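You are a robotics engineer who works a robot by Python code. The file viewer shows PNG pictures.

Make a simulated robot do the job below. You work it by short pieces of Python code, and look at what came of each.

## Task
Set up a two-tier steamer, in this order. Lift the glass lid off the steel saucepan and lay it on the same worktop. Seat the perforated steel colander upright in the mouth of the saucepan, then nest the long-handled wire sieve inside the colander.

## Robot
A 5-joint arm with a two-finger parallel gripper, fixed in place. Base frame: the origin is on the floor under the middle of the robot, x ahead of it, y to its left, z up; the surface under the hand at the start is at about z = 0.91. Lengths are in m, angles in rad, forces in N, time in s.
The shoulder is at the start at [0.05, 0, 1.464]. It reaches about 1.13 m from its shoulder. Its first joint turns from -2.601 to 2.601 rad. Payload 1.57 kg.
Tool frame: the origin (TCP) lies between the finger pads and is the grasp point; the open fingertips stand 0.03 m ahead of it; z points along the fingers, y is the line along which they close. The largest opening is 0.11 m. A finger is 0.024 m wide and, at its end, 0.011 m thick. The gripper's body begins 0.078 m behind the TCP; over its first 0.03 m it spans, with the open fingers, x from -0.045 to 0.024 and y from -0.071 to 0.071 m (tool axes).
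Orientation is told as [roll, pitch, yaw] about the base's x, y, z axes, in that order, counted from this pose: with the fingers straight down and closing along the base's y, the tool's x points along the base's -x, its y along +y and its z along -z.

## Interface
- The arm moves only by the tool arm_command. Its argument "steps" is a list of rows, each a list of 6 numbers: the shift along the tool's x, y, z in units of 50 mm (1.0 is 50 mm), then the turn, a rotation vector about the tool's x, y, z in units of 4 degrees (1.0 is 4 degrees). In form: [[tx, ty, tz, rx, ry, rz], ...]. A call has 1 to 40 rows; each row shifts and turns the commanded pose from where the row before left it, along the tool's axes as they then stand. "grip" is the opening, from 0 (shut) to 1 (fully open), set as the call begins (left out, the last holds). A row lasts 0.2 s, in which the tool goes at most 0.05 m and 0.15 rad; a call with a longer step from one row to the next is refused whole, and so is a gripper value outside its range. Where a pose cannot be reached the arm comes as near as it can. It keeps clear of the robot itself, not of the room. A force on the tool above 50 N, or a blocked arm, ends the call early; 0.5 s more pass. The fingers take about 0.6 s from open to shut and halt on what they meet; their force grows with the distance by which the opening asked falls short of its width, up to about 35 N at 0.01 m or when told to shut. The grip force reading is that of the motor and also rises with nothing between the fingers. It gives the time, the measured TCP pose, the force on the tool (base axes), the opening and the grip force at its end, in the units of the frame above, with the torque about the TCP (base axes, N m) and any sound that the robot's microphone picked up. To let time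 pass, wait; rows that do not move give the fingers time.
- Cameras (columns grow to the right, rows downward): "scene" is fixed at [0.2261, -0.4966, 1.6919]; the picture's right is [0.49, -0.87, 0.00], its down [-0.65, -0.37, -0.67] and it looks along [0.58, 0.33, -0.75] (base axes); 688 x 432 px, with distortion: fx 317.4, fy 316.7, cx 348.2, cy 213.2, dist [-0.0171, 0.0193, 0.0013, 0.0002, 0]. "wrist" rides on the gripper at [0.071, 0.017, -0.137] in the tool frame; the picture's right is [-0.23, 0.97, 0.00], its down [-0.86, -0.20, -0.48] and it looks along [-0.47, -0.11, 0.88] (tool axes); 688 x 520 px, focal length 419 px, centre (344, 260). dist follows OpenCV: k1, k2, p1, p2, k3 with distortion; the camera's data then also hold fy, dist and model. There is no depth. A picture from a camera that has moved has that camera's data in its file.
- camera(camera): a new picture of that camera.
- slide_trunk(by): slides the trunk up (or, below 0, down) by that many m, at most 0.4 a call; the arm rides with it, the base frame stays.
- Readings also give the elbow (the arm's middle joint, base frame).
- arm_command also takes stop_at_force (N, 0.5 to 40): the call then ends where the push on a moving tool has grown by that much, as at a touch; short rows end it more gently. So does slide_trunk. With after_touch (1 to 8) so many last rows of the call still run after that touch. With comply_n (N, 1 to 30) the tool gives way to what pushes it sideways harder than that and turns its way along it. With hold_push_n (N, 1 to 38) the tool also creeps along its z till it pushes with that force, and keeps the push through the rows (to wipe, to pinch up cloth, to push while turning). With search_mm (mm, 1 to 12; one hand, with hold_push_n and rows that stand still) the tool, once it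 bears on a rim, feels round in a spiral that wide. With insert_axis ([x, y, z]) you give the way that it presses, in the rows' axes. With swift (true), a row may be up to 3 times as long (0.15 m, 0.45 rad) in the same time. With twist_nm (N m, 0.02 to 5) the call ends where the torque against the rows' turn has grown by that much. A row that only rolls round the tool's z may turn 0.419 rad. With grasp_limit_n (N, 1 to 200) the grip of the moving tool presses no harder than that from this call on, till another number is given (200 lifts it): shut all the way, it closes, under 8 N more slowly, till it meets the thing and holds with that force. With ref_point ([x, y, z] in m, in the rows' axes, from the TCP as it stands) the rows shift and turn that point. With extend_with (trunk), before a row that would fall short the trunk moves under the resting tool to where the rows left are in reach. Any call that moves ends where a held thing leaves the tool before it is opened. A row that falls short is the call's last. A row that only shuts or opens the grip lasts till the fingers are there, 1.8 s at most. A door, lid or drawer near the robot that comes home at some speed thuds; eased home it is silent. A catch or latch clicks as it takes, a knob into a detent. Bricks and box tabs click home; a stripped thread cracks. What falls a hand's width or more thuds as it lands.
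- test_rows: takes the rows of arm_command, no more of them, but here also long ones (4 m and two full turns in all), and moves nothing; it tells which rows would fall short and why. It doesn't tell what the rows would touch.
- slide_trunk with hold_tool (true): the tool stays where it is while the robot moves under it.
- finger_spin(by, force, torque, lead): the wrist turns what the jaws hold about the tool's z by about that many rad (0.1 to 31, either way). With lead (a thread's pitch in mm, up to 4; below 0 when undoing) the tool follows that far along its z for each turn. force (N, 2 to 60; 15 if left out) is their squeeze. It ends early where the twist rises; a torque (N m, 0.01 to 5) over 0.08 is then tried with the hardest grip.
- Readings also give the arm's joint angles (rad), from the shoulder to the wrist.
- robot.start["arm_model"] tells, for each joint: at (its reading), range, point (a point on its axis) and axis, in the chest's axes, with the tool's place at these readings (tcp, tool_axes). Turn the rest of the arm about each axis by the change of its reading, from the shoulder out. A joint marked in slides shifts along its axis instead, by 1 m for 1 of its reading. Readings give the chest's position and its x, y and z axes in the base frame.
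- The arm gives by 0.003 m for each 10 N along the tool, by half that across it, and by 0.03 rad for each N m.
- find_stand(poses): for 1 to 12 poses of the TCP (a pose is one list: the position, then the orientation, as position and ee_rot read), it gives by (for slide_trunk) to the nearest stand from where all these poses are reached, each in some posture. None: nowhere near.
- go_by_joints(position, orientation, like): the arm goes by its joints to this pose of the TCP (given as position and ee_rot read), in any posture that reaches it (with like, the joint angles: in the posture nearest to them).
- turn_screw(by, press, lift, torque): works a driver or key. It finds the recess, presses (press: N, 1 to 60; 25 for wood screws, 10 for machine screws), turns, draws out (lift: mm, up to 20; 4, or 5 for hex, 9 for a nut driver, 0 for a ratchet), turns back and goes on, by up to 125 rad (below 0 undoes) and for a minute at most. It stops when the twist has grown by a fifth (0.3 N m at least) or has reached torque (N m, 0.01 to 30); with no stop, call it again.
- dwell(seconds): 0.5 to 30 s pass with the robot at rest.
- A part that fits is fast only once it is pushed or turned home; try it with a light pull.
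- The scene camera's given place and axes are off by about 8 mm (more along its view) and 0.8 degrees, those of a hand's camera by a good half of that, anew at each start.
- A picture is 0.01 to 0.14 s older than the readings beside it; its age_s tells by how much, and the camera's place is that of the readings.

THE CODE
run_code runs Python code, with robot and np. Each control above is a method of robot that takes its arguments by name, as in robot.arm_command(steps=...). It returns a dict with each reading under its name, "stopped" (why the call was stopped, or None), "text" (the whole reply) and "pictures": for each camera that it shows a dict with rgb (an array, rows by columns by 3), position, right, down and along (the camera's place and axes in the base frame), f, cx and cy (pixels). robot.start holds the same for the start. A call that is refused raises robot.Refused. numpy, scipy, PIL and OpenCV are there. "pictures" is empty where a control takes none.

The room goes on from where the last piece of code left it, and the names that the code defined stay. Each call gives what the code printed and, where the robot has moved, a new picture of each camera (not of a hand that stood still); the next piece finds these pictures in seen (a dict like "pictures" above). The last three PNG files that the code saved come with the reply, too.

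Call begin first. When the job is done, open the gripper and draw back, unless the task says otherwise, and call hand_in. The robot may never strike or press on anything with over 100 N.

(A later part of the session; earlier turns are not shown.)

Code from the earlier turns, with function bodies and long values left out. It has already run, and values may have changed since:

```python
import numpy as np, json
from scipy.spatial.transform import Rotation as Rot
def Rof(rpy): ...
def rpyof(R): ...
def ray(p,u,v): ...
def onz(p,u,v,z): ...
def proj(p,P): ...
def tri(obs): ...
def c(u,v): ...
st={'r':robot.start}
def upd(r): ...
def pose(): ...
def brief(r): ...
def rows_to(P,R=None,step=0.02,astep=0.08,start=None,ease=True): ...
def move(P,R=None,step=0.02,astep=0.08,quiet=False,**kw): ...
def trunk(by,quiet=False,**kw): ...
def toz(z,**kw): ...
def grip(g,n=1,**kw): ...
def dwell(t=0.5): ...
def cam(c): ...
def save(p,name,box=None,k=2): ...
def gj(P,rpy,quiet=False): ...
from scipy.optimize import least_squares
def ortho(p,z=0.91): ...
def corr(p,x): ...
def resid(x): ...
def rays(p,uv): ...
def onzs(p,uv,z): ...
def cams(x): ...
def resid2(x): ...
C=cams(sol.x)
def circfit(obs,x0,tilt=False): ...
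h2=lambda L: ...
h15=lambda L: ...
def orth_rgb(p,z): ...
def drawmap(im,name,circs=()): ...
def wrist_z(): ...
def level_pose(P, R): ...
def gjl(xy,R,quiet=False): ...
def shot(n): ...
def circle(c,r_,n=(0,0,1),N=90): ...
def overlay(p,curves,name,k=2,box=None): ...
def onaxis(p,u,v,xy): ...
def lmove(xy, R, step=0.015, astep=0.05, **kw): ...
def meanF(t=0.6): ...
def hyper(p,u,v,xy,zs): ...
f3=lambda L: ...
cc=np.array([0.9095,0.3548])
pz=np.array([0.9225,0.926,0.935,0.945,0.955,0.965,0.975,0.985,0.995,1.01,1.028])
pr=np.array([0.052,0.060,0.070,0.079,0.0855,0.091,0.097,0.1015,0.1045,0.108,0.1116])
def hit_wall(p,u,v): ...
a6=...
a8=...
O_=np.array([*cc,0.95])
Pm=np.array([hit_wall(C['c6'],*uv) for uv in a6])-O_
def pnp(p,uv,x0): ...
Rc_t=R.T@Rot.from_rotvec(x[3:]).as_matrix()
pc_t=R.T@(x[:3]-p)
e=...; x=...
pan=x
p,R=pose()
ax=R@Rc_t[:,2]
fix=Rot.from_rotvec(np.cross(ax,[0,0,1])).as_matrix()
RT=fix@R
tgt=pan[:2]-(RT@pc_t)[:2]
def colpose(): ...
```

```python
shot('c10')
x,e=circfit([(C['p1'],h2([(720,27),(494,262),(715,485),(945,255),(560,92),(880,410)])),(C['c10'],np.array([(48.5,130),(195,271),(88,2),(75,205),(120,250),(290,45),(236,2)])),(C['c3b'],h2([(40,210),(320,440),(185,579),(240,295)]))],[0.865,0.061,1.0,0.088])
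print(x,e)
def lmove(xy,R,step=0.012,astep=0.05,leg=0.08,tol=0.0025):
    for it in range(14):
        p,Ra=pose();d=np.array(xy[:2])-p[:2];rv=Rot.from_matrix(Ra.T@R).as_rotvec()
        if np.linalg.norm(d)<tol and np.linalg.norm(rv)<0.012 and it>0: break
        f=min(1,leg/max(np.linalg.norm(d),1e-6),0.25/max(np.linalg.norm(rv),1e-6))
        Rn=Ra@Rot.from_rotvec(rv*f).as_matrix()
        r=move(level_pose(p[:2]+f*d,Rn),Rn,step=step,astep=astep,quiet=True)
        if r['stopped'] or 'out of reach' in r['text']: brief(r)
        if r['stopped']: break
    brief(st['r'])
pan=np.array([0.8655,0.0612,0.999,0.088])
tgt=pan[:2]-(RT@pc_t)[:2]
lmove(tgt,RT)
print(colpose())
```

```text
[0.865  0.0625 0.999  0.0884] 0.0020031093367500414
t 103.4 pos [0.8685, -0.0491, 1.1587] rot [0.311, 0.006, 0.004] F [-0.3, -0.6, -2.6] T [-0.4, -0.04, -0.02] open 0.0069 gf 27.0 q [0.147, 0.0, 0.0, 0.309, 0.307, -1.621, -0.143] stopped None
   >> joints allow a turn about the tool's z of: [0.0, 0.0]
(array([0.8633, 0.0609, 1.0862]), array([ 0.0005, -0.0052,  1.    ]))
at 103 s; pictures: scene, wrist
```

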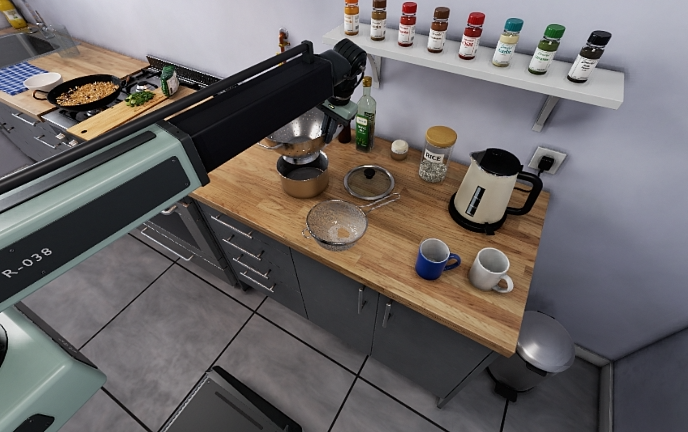

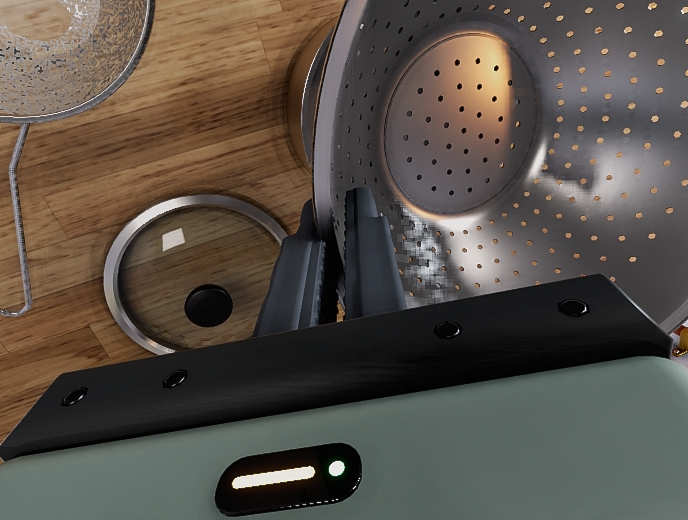

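```python
gjl(tgt,RT);print(colpose())
toz(1.095);print(colpose())
trunk(-0.045,stop_at_force=2.5)
dwell(0.6);print(colpose())
```

```text
t 103.9 pos [0.8712, -0.0491, 1.1598] rot [0.307, 0.007, 0.003] F [0.4, 0.0, -3.7] T [-0.4, -0.01, 0.03] open 0.0069 gf 26.9 q [0.147, 0.0, 0.0, 0.311, 0.305, -1.621, -0.141] stopped None
(array([0.8661, 0.0606, 1.0868]), array([ 0.0014, -0.0012,  1.    ]))
t 105.3 pos [0.8702, -0.0482, 1.0955] rot [0.305, 0.007, 0.003] F [0.6, 0.4, -3.0] T [-0.36, 0.0, -0.02] open 0.0069 gf 27.1 q [0.145, 0.0, 0.0, 0.311, 0.302, -1.621, -0.14] stopped None
(array([0.8651, 0.0613, 1.0223]), array([0.0014, 0.0008, 1.    ]))
t 107.8 pos [0.8713, -0.0473, 1.0679] rot [0.305, 0.007, 0.005] F [0.5, -0.4, -3.6] T [-0.36, -0.04, -0.01] open 0.0069 gf 27.2 q [0.145, 0.0, 0.0, 0.311, 0.302, -1.621, -0.141] stopped the force on the tool changed by as much as was asked; the commanded pose is now the measured one
   >> stopped: the force on the tool changed by as much as was asked; the commanded pose is now the measured one
t 108.4 pos [0.8714, -0.0474, 1.0676] rot [0.305, 0.007, 0.005] F [0.0, 0.3, -2.9] T [-0.3, -0.02, -0.02] open 0.0069 gf 26.6 q [0.145, 0.0, 0.0, 0.311, 0.3, -1.621, -0.14] stopped None
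   >> mean force: [-0.43, 0.04, -3.33]
(array([0.8661, 0.0621, 0.9944]), array([0.0014, 0.0008, 1.    ]))
at 108 s; pictures: scene, wrist
```

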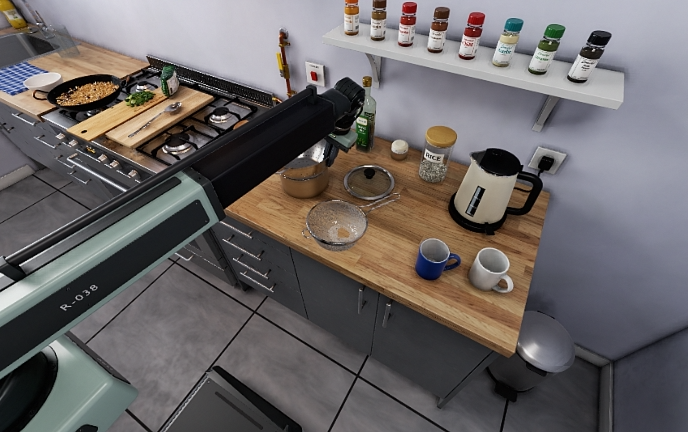

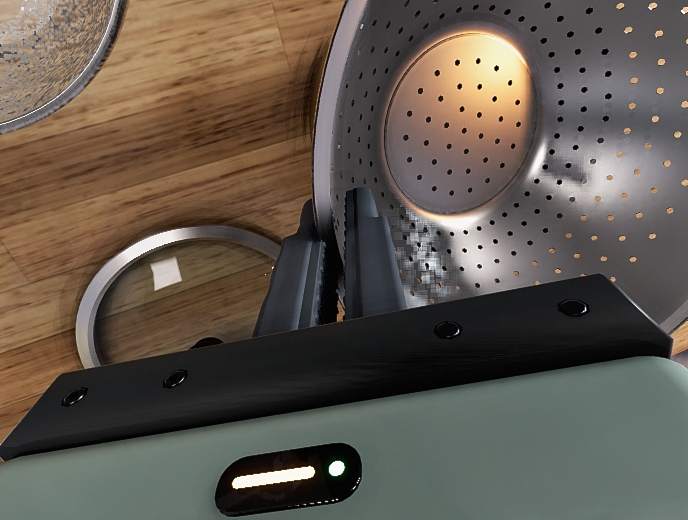

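```python
for i in range(6):
    trunk(-0.001,quiet=True)
    F=meanF();print(pose()[0],F,st['r']['ft_torque'],st['r']['ee_rot'])
    if F[2]>-0.7: break
```

```text
[ 0.8703 -0.0487  1.0662] [-0.81 -1.46 -2.76] [-0.3, -0.01, 0.02] [0.308, 0.007, 0.007]
[ 0.8704 -0.0487  1.0662] [-0.76  0.19 -2.19] [-0.27, -0.01, 0.04] [0.307, 0.005, 0.005]
[ 0.8703 -0.0487  1.0656] [-1.42  0.6  -0.89] [-0.15, -0.03, 0.08] [0.312, 0.008, 0.007]
[ 0.8712 -0.0487  1.0638] [-0.61  0.33  3.45] [0.02, -0.05, 0.07] [0.318, 0.005, 0.007]
at 113 s; pictures: scene, wrist
```

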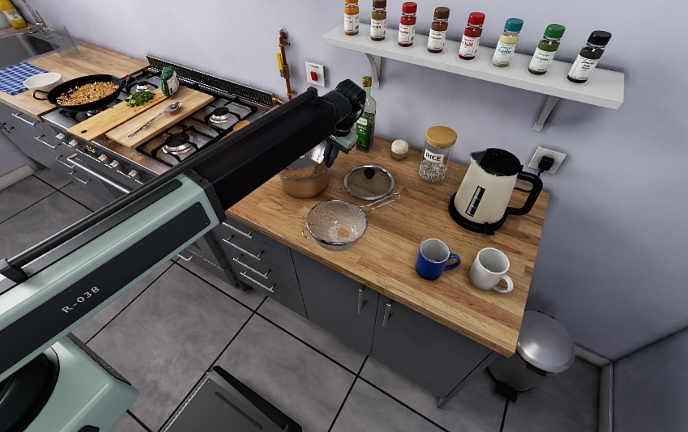

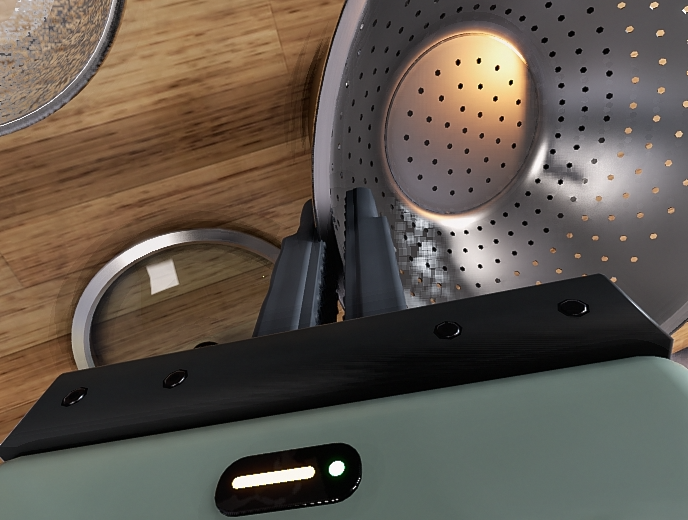

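```python
grip(0.15,n=3)
shot('c11')
grip(0.55,n=2)
trunk(0.07,stop_at_force=3)
toz(1.235)
gjl([0.85,0.04],Rof([0,0,0]));grip(1.0);shot('d1')
gjl([0.80,0.15],Rof([0,0,-0.9]));shot('d2')
save(C['d1'],'a.png');save(C['d2'],'b.png')
```

```text
t 114.5 pos [0.8709, -0.0495, 1.0637] rot [0.32, 0.01, 0.006] F [0.0, 0.4, -0.7] T [-0.04, 0.01, 0.0] open 0.0168 gf 0.1 q [0.148, 0.0, 0.0, 0.312, 0.314, -1.628, -0.145] stopped None
   >> mean force: [-0.01, 0.03, -0.28]
   >> joints allow a turn about the tool's z of: [3.142, -2.793]
t 116.5 pos [0.8706, -0.0491, 1.0628] rot [0.308, 0.006, 0.007] F [0.2, 0.8, 0.3] T [0.02, 0.01, -0.02] open 0.0601 gf 0.1 q [0.147, 0.0, 0.0, 0.312, 0.305, -1.623, -0.145] stopped None
   >> mean force: [-0.03, 0.06, 0.08]
   >> joints allow a turn about the tool's z of: [3.142, -2.793]
t 121.4 pos [0.8719, -0.0483, 1.1338] rot [0.31, 0.006, 0.007] F [-0.1, 0.2, 0.8] T [0.02, 0.01, -0.02] open 0.0601 gf 0.1 q [0.147, 0.0, 0.0, 0.312, 0.307, -1.623, -0.145] stopped None
t 123.1 pos [0.8707, -0.0478, 1.2337] rot [0.305, 0.004, 0.006] F [-0.7, 0.7, -0.6] T [0.01, -0.01, 0.0] open 0.0601 gf 0.1 q [0.145, 0.0, 0.0, 0.311, 0.302, -1.621, -0.143] stopped None
t 124.3 pos [0.8507, 0.0398, 1.2228] rot [0.0, -0.004, 0.001] F [-0.1, -0.1, -0.4] T [0.04, -0.01, -0.01] open 0.0601 gf 0.1 q [-0.049, 0.0, 0.0, 0.279, 0.002, -1.567, 0.049] stopped None
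t 125.0 pos [0.8495, 0.0403, 1.2236] rot [0.0, -0.004, 0.001] F [0.3, -0.3, -0.7] T [0.04, 0.0, 0.01] open 0.1093 gf 0.1 q [-0.049, 0.0, 0.0, 0.281, 0.002, -1.567, 0.049] stopped None
   >> mean force: [0.11, 0.33, 0.05]
   >> joints allow a turn about the tool's z of: [2.967, -2.967]
t 126.7 pos [0.7987, 0.15, 1.2238] rot [0.002, -0.004, -0.901] F [0.0, -1.1, 0.2] T [-0.03, 0.0, -0.01] open 0.1093 gf 0.0 q [-0.199, 0.0, 0.0, 0.244, -0.003, -1.569, 1.1] stopped None
at 127 s; pictures: scene, wrist, a.png, b.png
```

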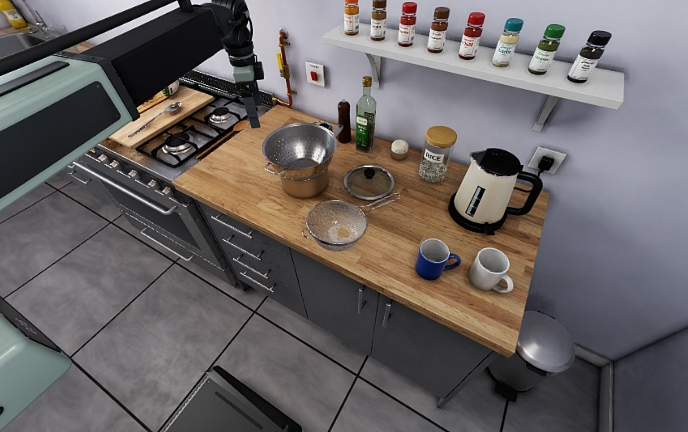

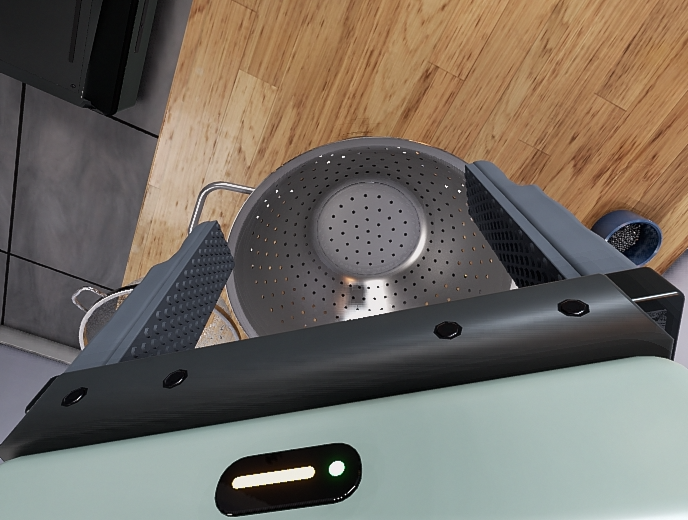

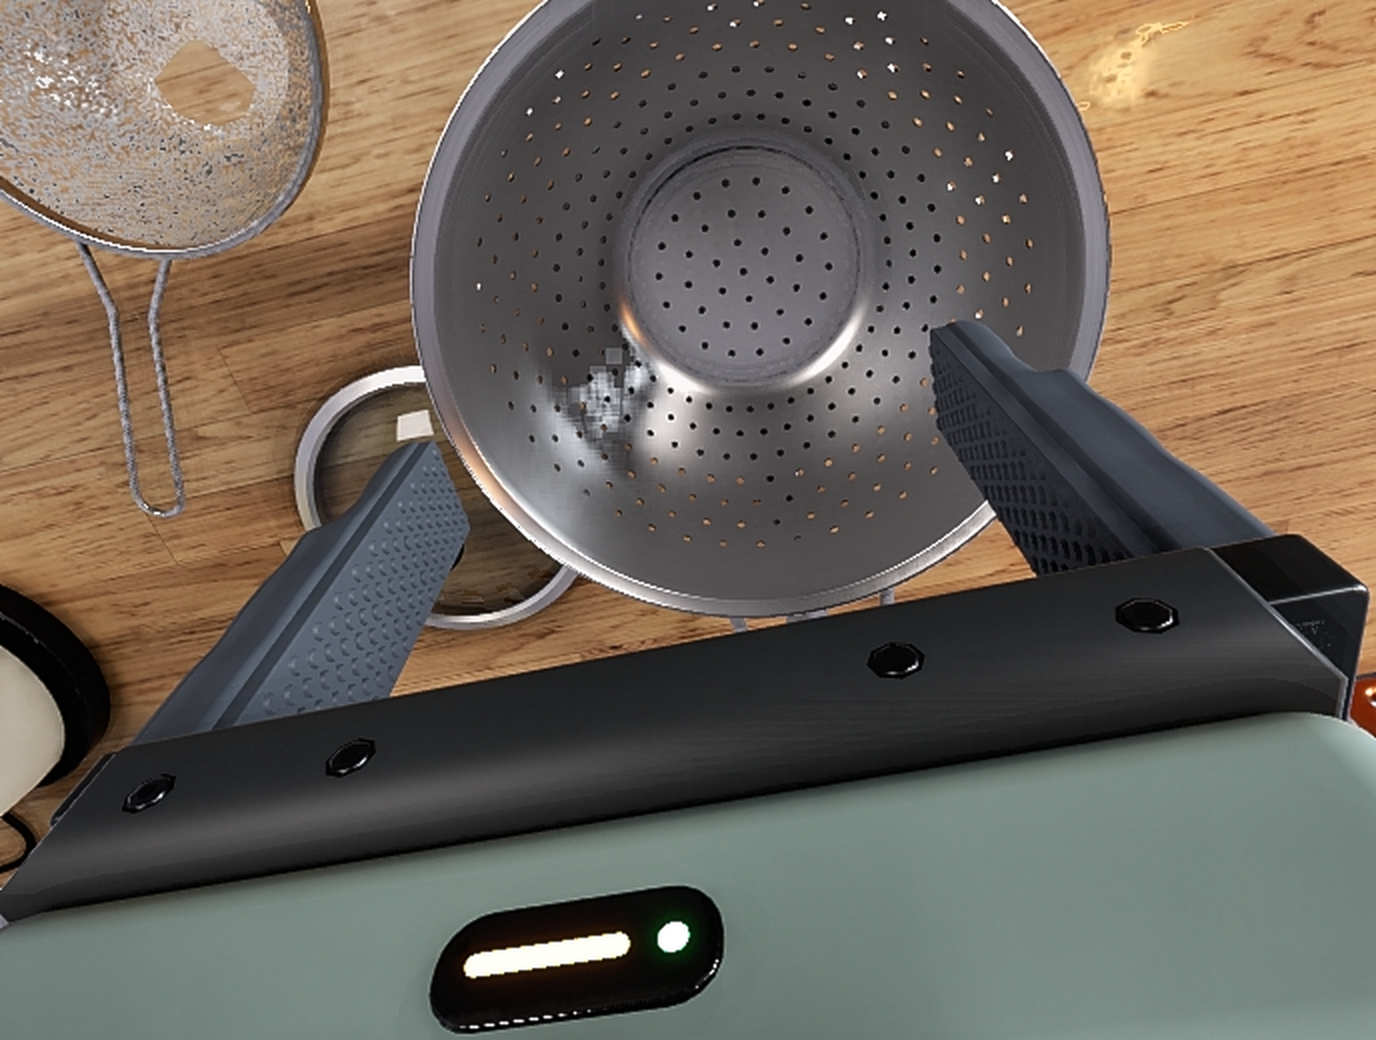

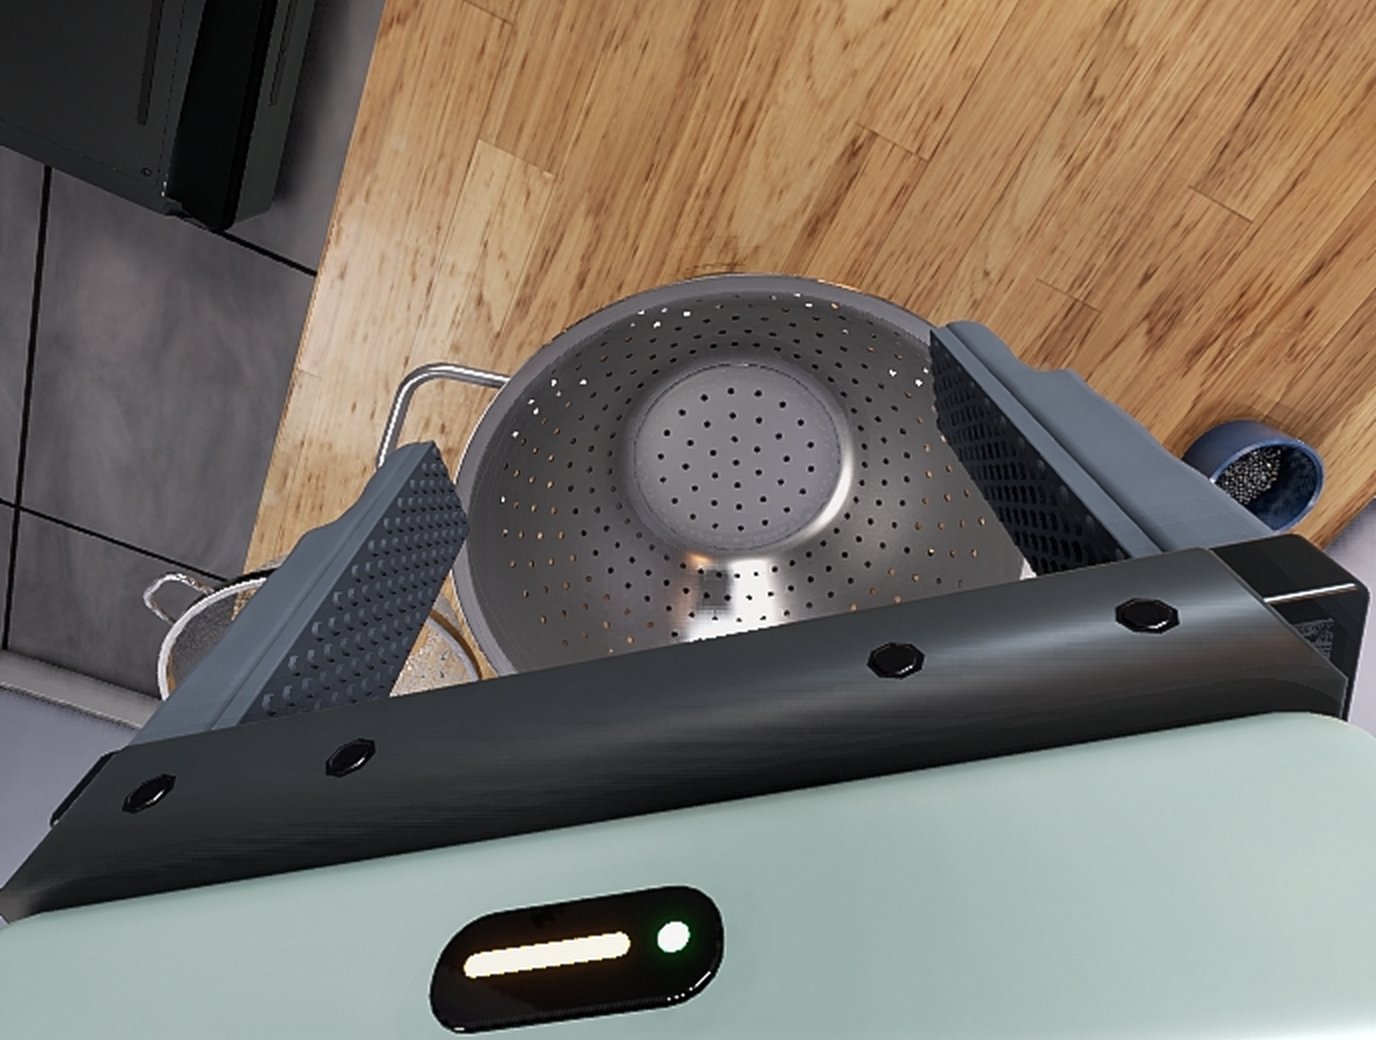

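```python
x,e=circfit([(C['d1'],h2([(411,280),(755,616),(1111,255),(545,3),(1000,3),(500,512),(940,558),(1075,110)])),(C['d2'],h2([(750,274),(460,480),(495,672),(560,332),(915,318)]))],[0.865,0.061,1.075,0.118],tilt=True)
print(x,e);col=x
print('bottom centre',tri([(C['d1'],743/2,271/2),(C['d2'],736/2,462/2)]))
gjl([0.70,-0.17],Rof([0,0,-0.46]));toz(1.18);shot('v1')
gjl([0.78,-0.20],Rof([0,0,-0.46]));shot('v2')
gjl([0.70,-0.13],Rof([0,0,-1.8]));shot('v3')
save(C['v1'],'a.png');save(C['v2'],'b.png');save(C['v3'],'c.png')
```

```text
[ 0.8666  0.0616  1.0731  0.1195 -0.006  -0.0106] 0.0008111850693913601
bottom centre (array([0.8676, 0.0628, 0.9668]), [array([-0.1, -0.2]), array([0.2, 0.1])])
t 128.4 pos [0.6998, -0.1704, 1.2253] rot [0.006, -0.001, -0.463] F [0.4, 0.1, 0.5] T [0.02, 0.0, 0.03] open 0.1093 gf 0.0 q [0.258, 0.0, 0.0, 0.152, 0.005, -1.571, 0.206] stopped None
t 129.6 pos [0.6996, -0.1707, 1.1787] rot [0.001, 0.001, -0.465] F [-0.7, -0.8, -0.5] T [0.03, 0.0, -0.01] open 0.1093 gf 0.1 q [0.257, 0.0, 0.0, 0.152, 0.002, -1.571, 0.208] stopped None
t 130.8 pos [0.7786, -0.2004, 1.179] rot [0.001, 0.003, -0.465] F [-0.1, -0.4, -0.7] T [-0.01, 0.02, 0.02] open 0.1093 gf 0.1 q [0.269, 0.0, 0.0, 0.237, 0.002, -1.573, 0.195] stopped None
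t 132.8 pos [0.6999, -0.1301, 1.1789] rot [0.0, 0.003, -1.798] F [0.6, -0.5, -0.5] T [0.01, -0.04, -0.01] open 0.1093 gf 0.0 q [0.199, 0.0, 0.0, 0.143, 0.003, -1.571, 1.599] stopped None
at 133 s; pictures: scene, wrist, a.png, b.png, c.png
```

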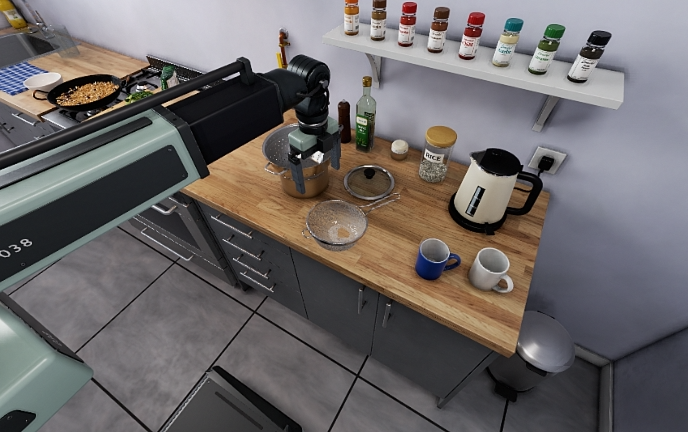

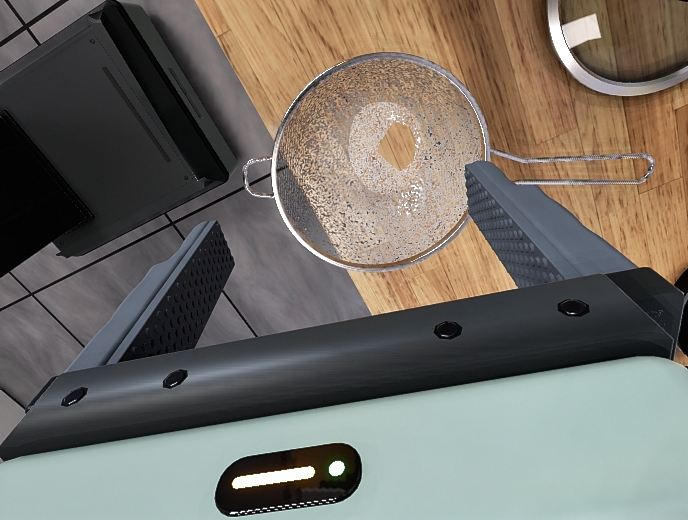

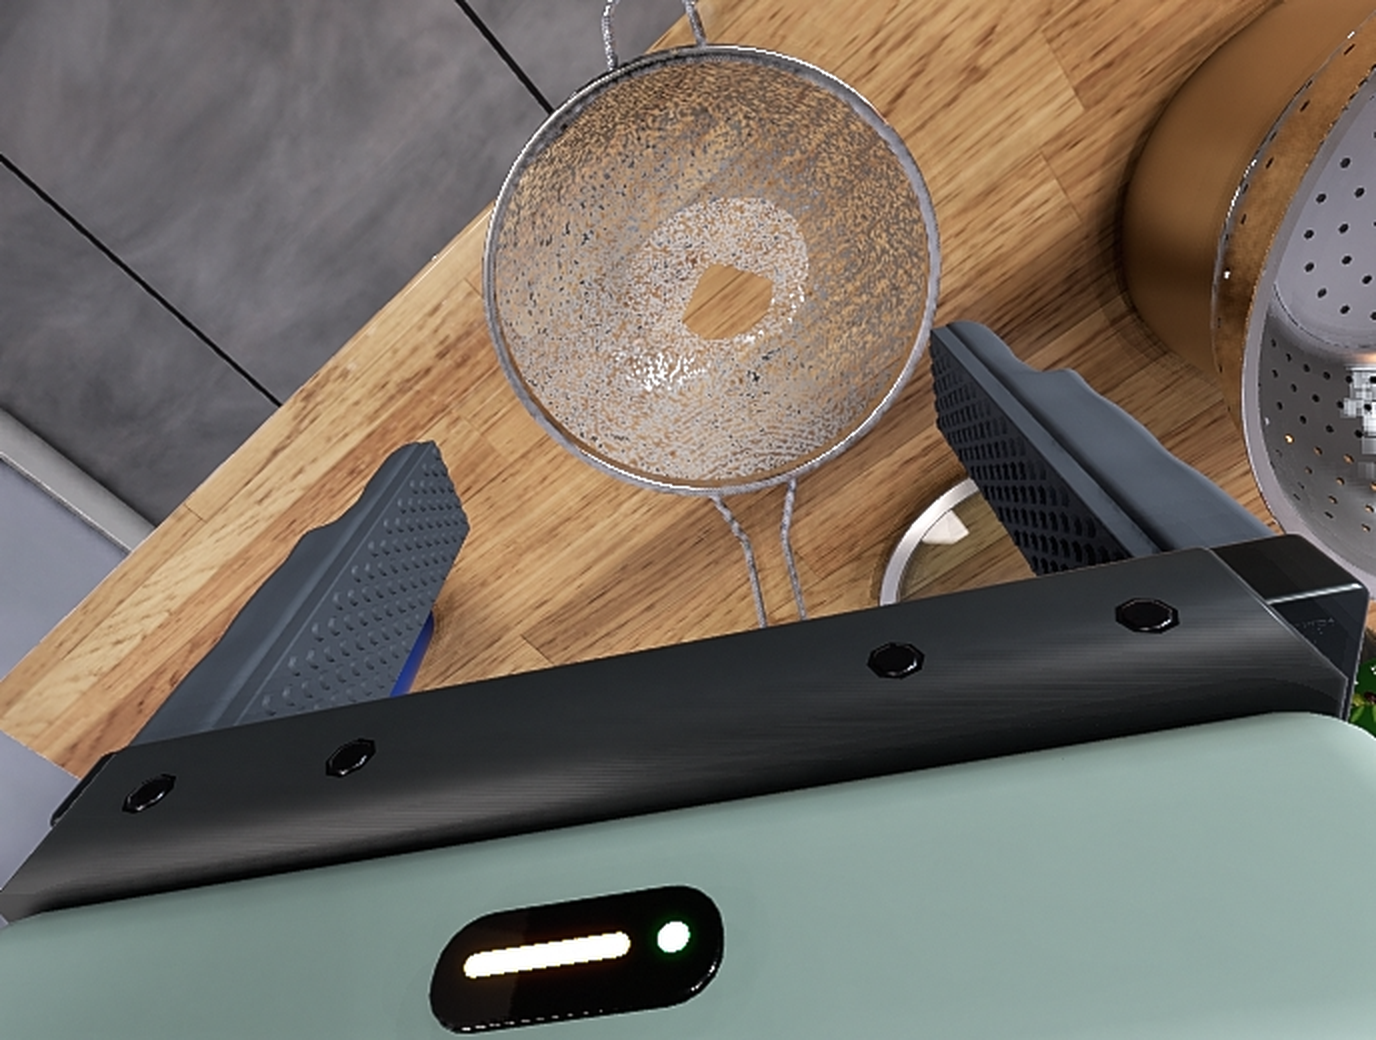

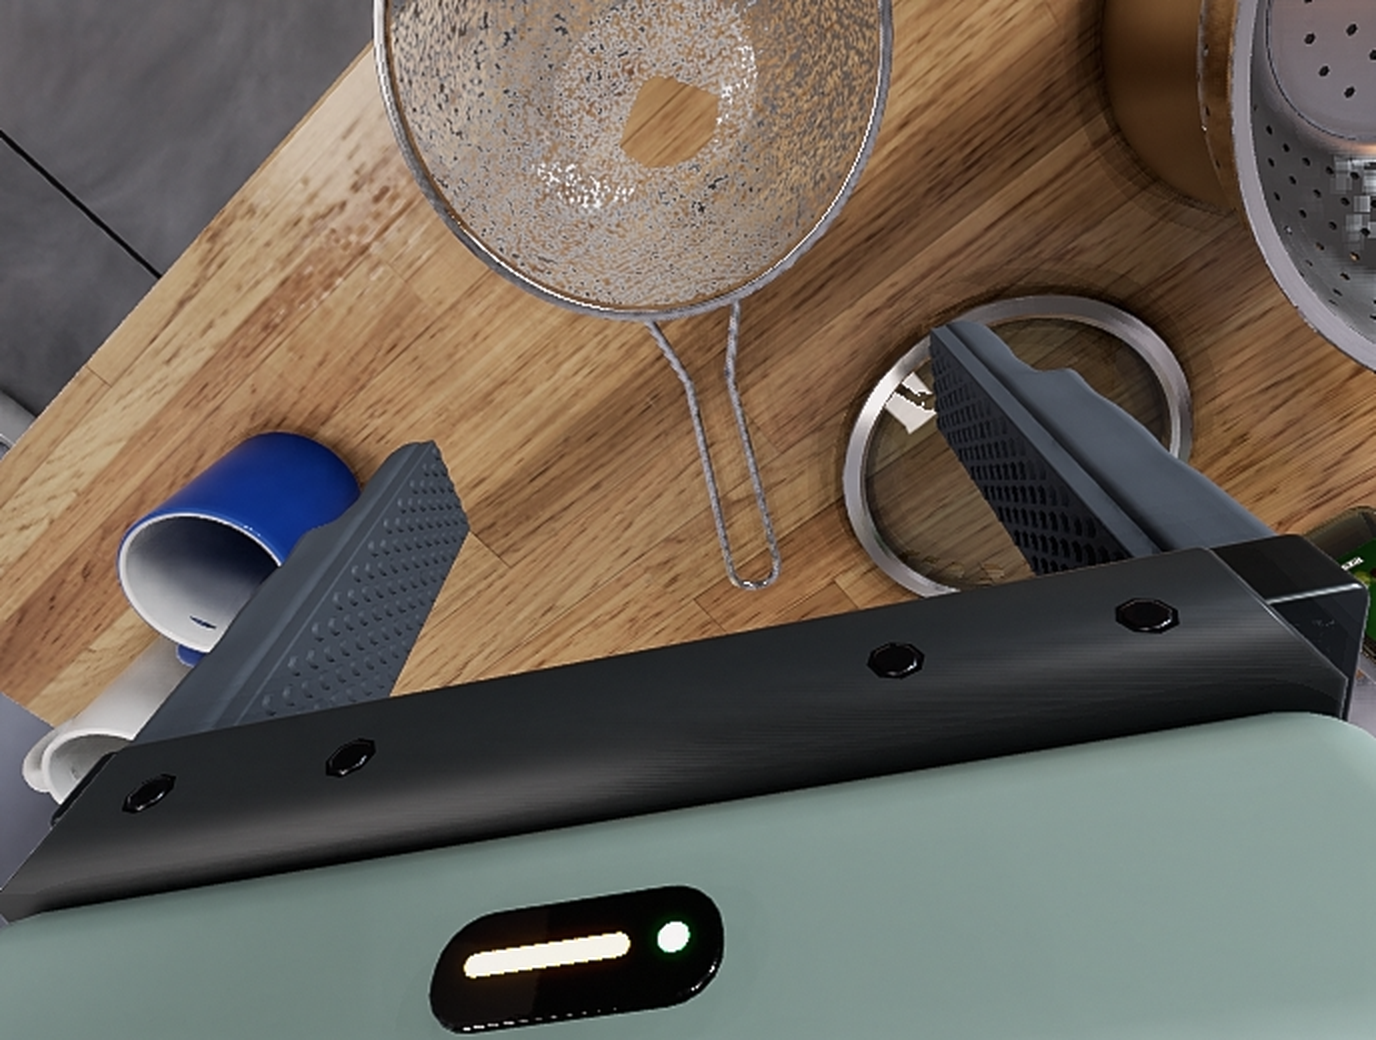

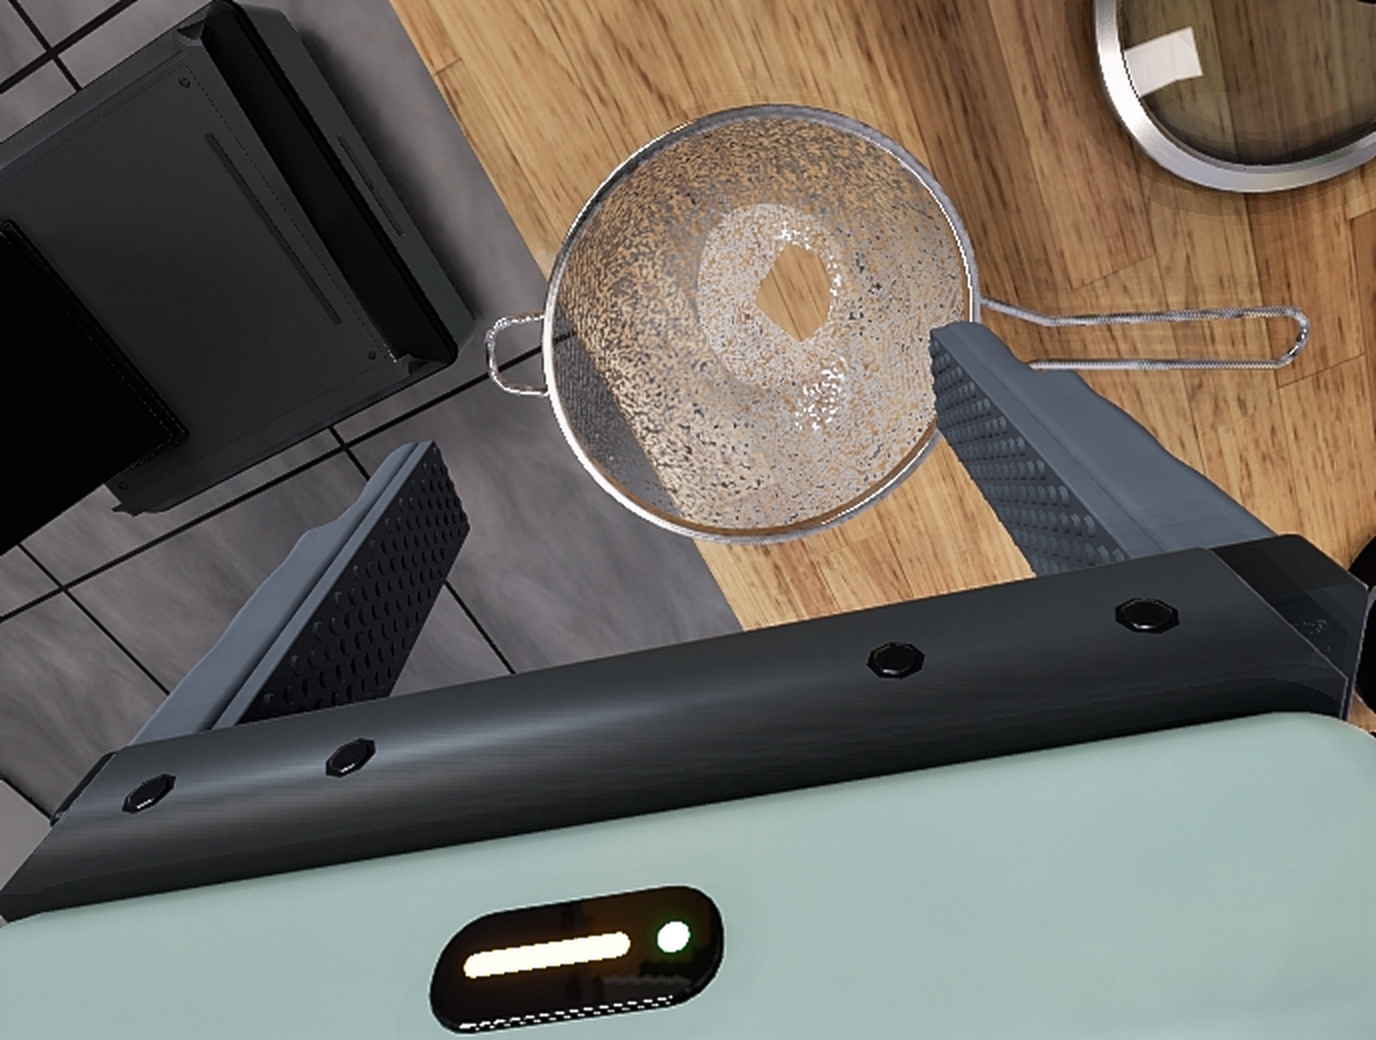

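```python
x,e=circfit([(C['v1'],h2([(483,275),(725,44),(943,270),(700,496),(560,100),(880,108),(550,432),(885,425)])),(C['v2'],h2([(374,20),(640,321),(893,30),(450,232),(820,235)])),(C['v3'],h2([(770,103),(543,350),(740,545),(980,295),(610,180),(920,165),(600,480),(885,492)])),(C['w0'],h2([(90,370),(215,239),(475,435),(260,557)]))],[0.714,-0.168,.98,0.09],tilt=True)
print(x,e);sv=x
T=lambda *a:tri([(C[n],u/2-.25,v/2-.25) for n,u,v in a])
tip=T(('v2',755,585),('v3',1303,337),('w7',666,427),('w1',207,557));print('tip',tip)
kL=T(('v1',786,531),('v2',730,372),('v3',1050,322),('w7',737,203),('w1',209,377));print('kinkL',kL)
kR=T(('v1',746,539),('v2',688,380),('w7',696,187),('w1',171,367));print('kinkR',kR)
rL=T(('v1',792,481),('v2',737,303),('v3',982,301),('w7',776,136),('w1',223,324));print('rootL',rL)
hk=T(('v3',491,355),('w0',280,199),('w9',812*4/3,251*4/3),('d2',152,592));print('hook',hk)
n=np.array([sv[4],sv[5],1]);n/=np.linalg.norm(n)
u=tip[0]-sv[:3];u-=n*(u@n);u/=np.linalg.norm(u);w=np.cross(n,u)
Bs=np.stack([u,w,n],1)
for nm,P in [('tip',tip),('kL',kL),('kR',kR),('rL',rL),('hk',hk)]: print(nm,Bs.T@(P[0]-sv[:3]))
print(Bs,np.arctan2(u[1],u[0]))
```

```text
[ 0.7145 -0.1683  0.9823  0.0905  0.097  -0.0472] 0.0011818560704566626
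tip (array([ 0.923 , -0.2724,  0.9603]), [array([ 2.7, -0.6]), array([-0.7,  1.9]), array([-1.6, -0.7]), array([0.4, 0.5])])
kinkL (array([ 0.8247, -0.2131,  0.9677]), [array([-0.9,  2.3]), array([0.8, 0.1]), array([-2. ,  0.1]), array([0.2, 0.1]), array([ 0.8, -0.7])])
kinkR (array([ 0.815 , -0.2294,  0.9678]), [array([-0.6,  0.9]), array([ 0.2, -0.6]), array([0.4, 1.3]), array([-0.2, -1.3])])
rootL (array([ 0.8019, -0.192 ,  0.9717]), [array([ 0.3, -0.2]), array([ 0.5, -0.3]), array([-0.4,  1. ]), array([-0.2,  0.7]), array([ 0.1, -0.2])])
hook (array([ 0.6177, -0.1198,  0.9965]), [array([0.3, 2.2]), array([-1.7,  1.4]), array([-2.1,  1.2]), array([-0. , -1.6])])
tip [0.2341 0.     0.0031]
kL [ 0.1195  0.0091 -0.0017]
kR [ 0.1181 -0.0098 -0.0018]
rL [ 0.0894  0.0179 -0.0009]
hk [-0.1092  0.0002  0.0025]
[[ 0.8896  0.4465  0.0965]
 [-0.444   0.8948 -0.047 ]
 [-0.1073 -0.0011  0.9942]] -0.462956673160795
at 133 s; pictures: none, as the robot has not moved
```

```python
RS=np.stack([-u,w,-n],1)
G_=sv[:3]+0.151*u+(0.010-0.001)*n
print(G_,rpyof(RS))
gjl(G_[:2],RS)
grip(0.55)
toz(1.03)
shot('v4')
def sieve_curves(c,B):
    L=lambda a,b:np.linspace(a,b,15)
    pts=np.vstack([L([0.119,0.0095,-0.0015],[0.228,0.0095,0.002]),L([0.119,-0.0095,-0.0015],[0.228,-0.0095,0.002]),L([0.089,0.018,-0.001],[0.119,0.0095,-0.0015]),L([0.089,-0.018,-0.001],[0.119,-0.0095,-0.0015]),[[-0.109,0,0.0025]]])
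    return [circle(c,0.0905,B[:,2]),c+pts@B.T]
overlay(C['v4'],sieve_curves(sv[:3],Bs),'a.png')
```

```text
[ 0.8497 -0.2358  0.975 ] [-0.0011  0.1075 -0.463 ]
t 134.9 pos [0.8501, -0.2357, 1.18] rot [0.0, 0.107, -0.457] F [-0.3, -0.4, -0.3] T [0.01, 0.01, 0.01] open 0.1093 gf 0.1 q [0.291, 0.0, 0.0, 0.339, 0.019, -1.676, 0.168] stopped None
t 135.8 pos [0.8484, -0.2356, 1.1797] rot [-0.001, 0.106, -0.461] F [0.0, 1.1, 0.3] T [-0.01, -0.01, 0.0] open 0.0608 gf 0.1 q [0.291, 0.0, 0.0, 0.339, 0.017, -1.676, 0.169] stopped None
   >> mean force: [-0.02, 0.22, -0.01]
   >> joints allow a turn about the tool's z of: [2.793, -3.142]
t 138.1 pos [0.8488, -0.2363, 1.0298] rot [-0.001, 0.107, -0.461] F [-0.2, 0.0, -0.1] T [0.01, 0.03, 0.0] open 0.0608 gf 0.0 q [0.291, 0.0, 0.0, 0.339, 0.019, -1.676, 0.169] stopped None
at 138 s; pictures: scene, wrist, a.png
```

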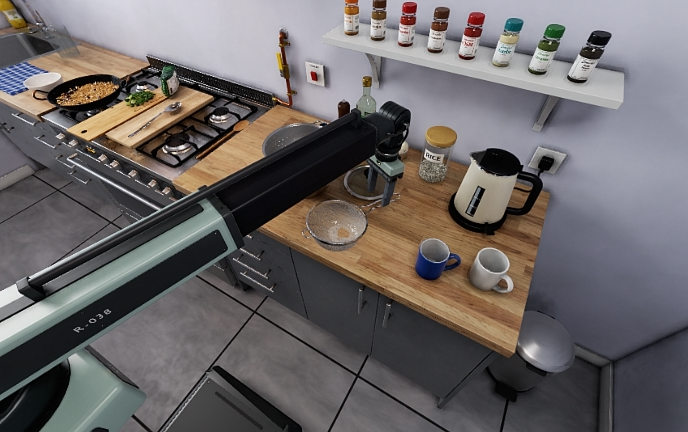

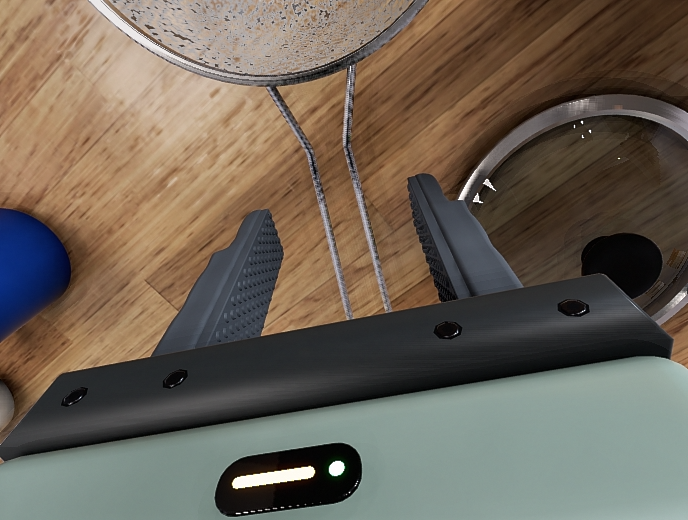

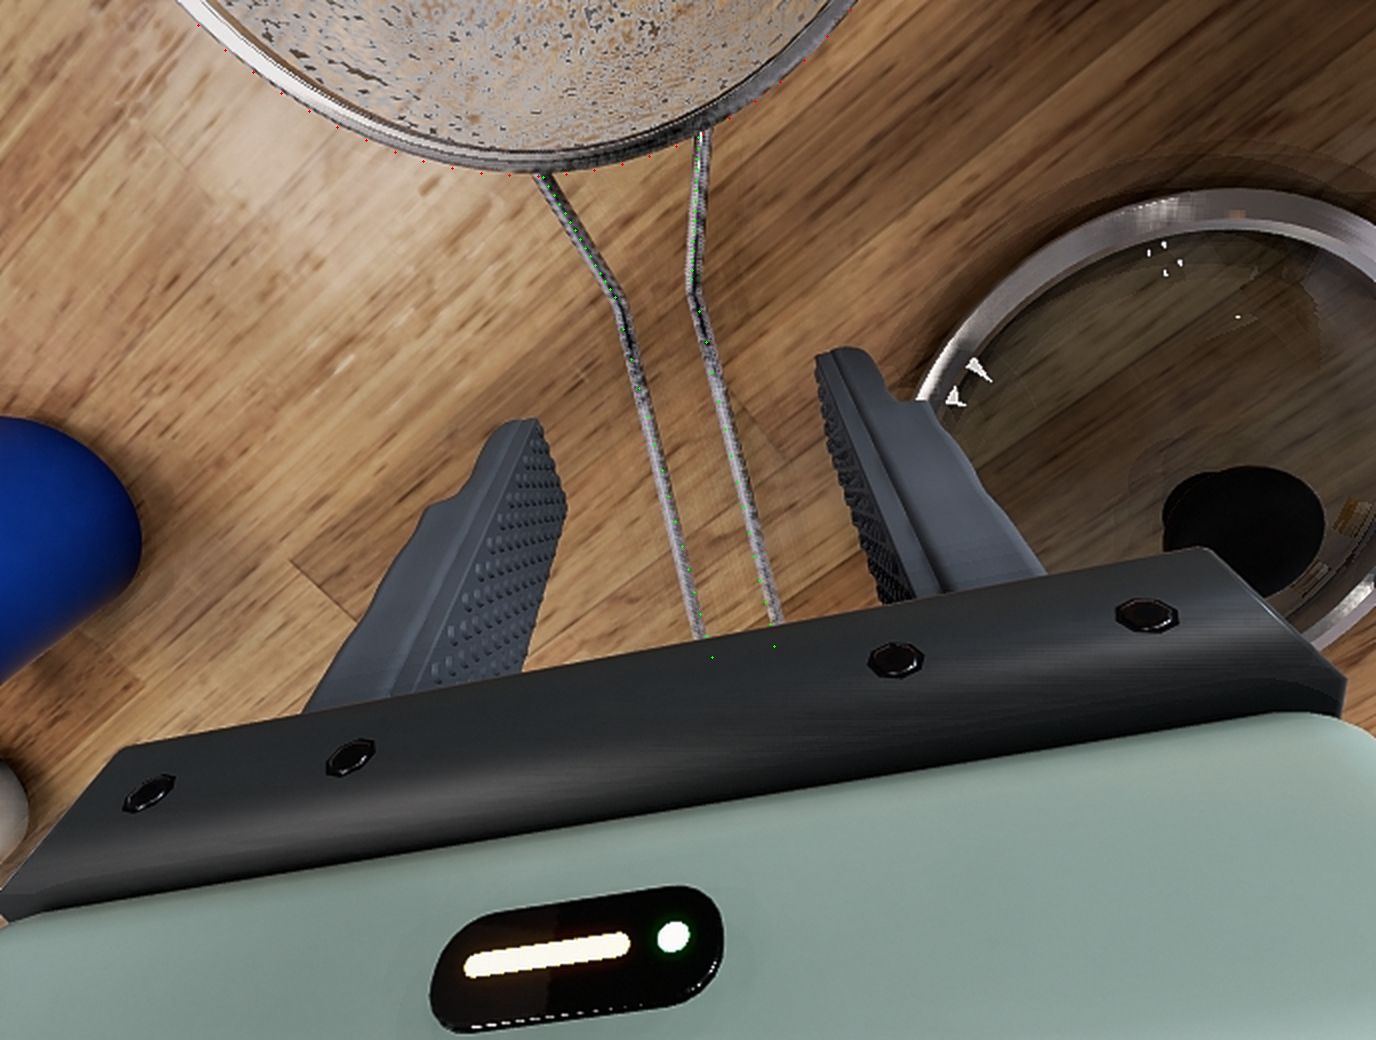

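```python
toz(G_[2],stop_at_force=3)
shot('v5')
grip(0.33,n=2)
grip(0.0,n=2,grasp_limit_n=200)
dwell(0.6)
shot('v6')
overlay(C['v6'],sieve_curves(sv[:3],Bs),'a.png')
```

```text
t 142.1 pos [0.8495, -0.2363, 0.9751] rot [-0.001, 0.107, -0.461] F [0.1, 0.4, -0.7] T [-0.01, 0.0, 0.0] open 0.0608 gf 0.0 q [0.291, 0.0, 0.0, 0.339, 0.019, -1.676, 0.169] stopped None
t 143.1 pos [0.8498, -0.2352, 0.9755] rot [-0.001, 0.107, -0.461] F [-0.2, 0.5, -0.2] T [0.02, -0.01, -0.01] open 0.037 gf 0.0 q [0.291, 0.0, 0.0, 0.339, 0.019, -1.676, 0.169] stopped None
   >> mean force: [-0.15, 0.06, -0.02]
   >> joints allow a turn about the tool's z of: [2.793, -3.142]
t 144.1 pos [0.8499, -0.2351, 0.9754] rot [0.001, 0.107, -0.461] F [0.2, 0.3, -0.3] T [0.03, -0.02, -0.04] open 0.0252 gf 35.0 q [0.293, 0.0, 0.0, 0.339, 0.019, -1.676, 0.169] stopped None
   >> mean force: [0.18, 0.09, 0.09]
   >> joints allow a turn about the tool's z of: [2.793, -3.142]
t 144.7 pos [0.8498, -0.2351, 0.9754] rot [0.001, 0.107, -0.461] F [0.5, 0.3, -0.8] T [0.05, -0.02, -0.03] open 0.0252 gf 34.9 q [0.293, 0.0, 0.0, 0.339, 0.019, -1.676, 0.169] stopped None
   >> mean force: [0.06, 0.09, 0.14]
at 145 s; pictures: scene, wrist, a.png
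```

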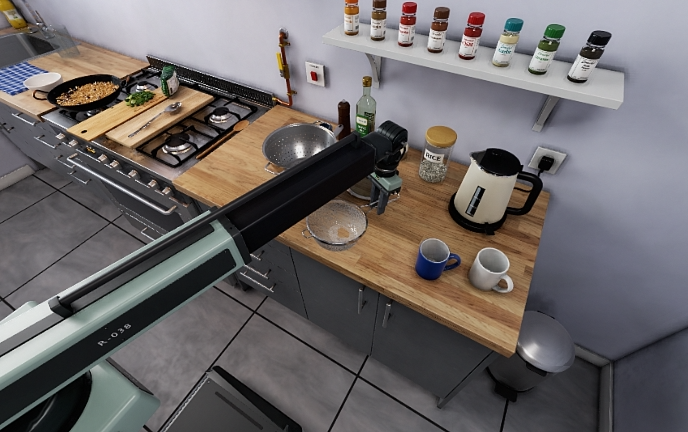

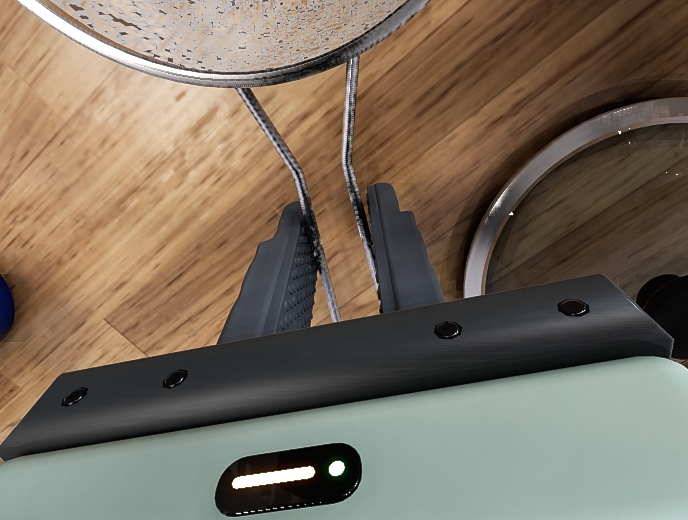

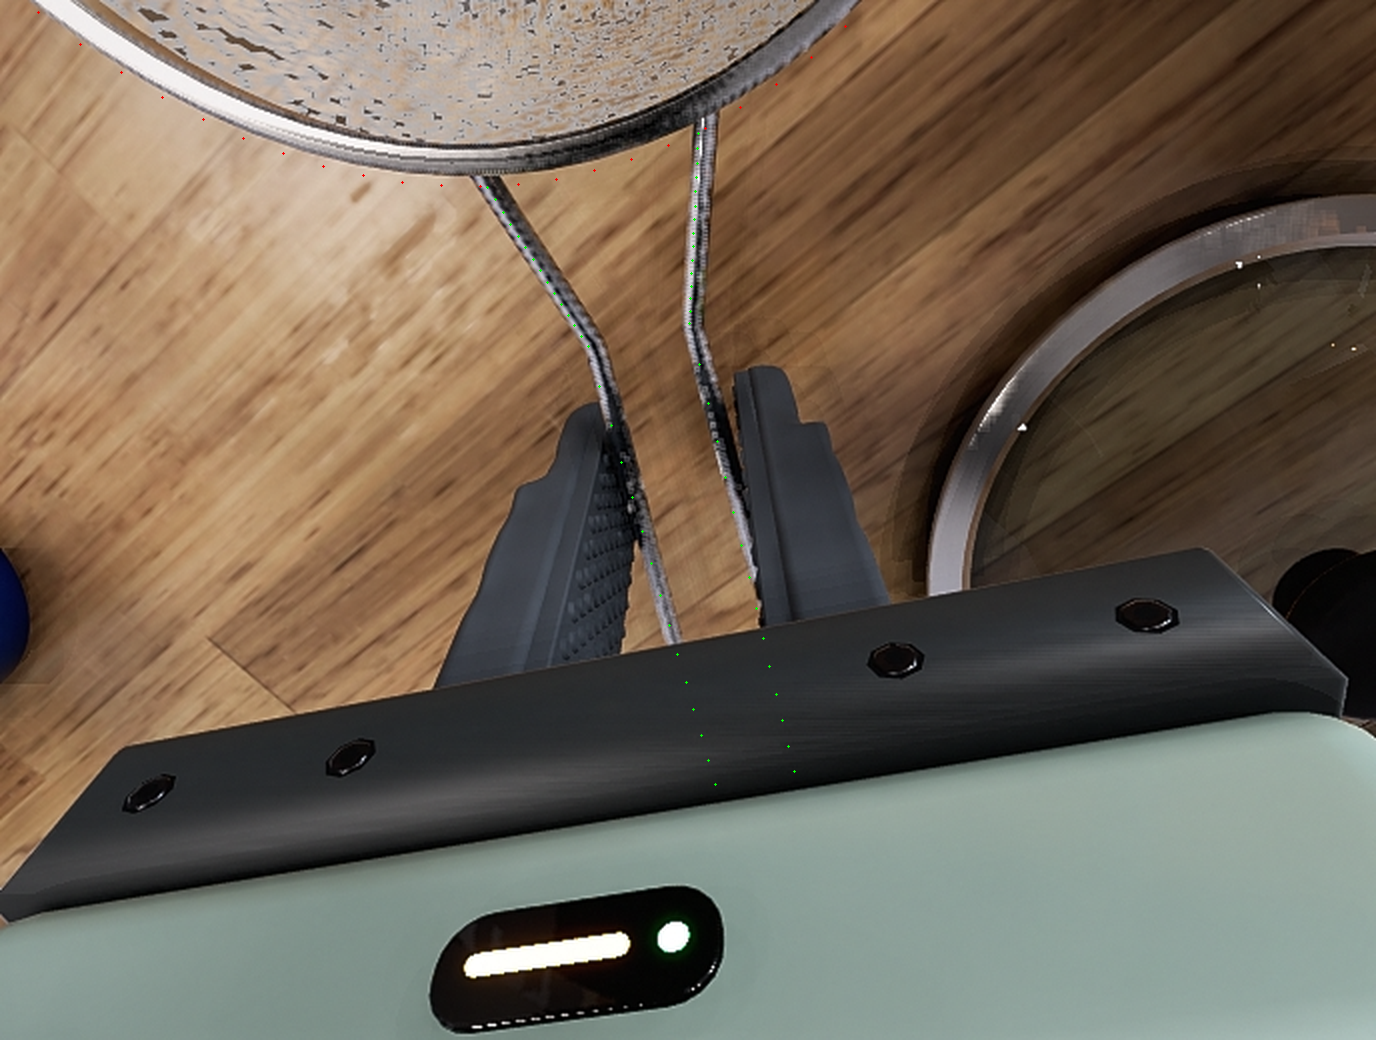

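```python
p,R=pose();ps_t=R.T@(sv[:3]-p);Bs_t=R.T@Bs
def svpose():
    p,R=pose();return p+R@ps_t,R@Bs_t
trunk(0.03,stop_at_force=10)
dwell(1.0)
shot('v7')
overlay(C['v7'],sieve_curves(*svpose()),'a.png')
```

```text
t 147.2 pos [0.8494, -0.2361, 1.0063] rot [-0.001, 0.11, -0.46] F [0.0, 0.7, -0.9] T [-0.06, -0.17, -0.03] open 0.0252 gf 34.9 q [0.291, 0.0, 0.0, 0.339, 0.017, -1.679, 0.171] stopped None
t 148.2 pos [0.8494, -0.2361, 1.0063] rot [-0.001, 0.11, -0.46] F [-0.5, 0.1, -0.8] T [-0.09, -0.15, -0.01] open 0.0252 gf 35.3 q [0.291, 0.0, 0.0, 0.339, 0.017, -1.679, 0.171] stopped None
   >> mean force: [-0.18, -0.07, -1.32]
at 148 s; pictures: scene, wrist, a.png
```

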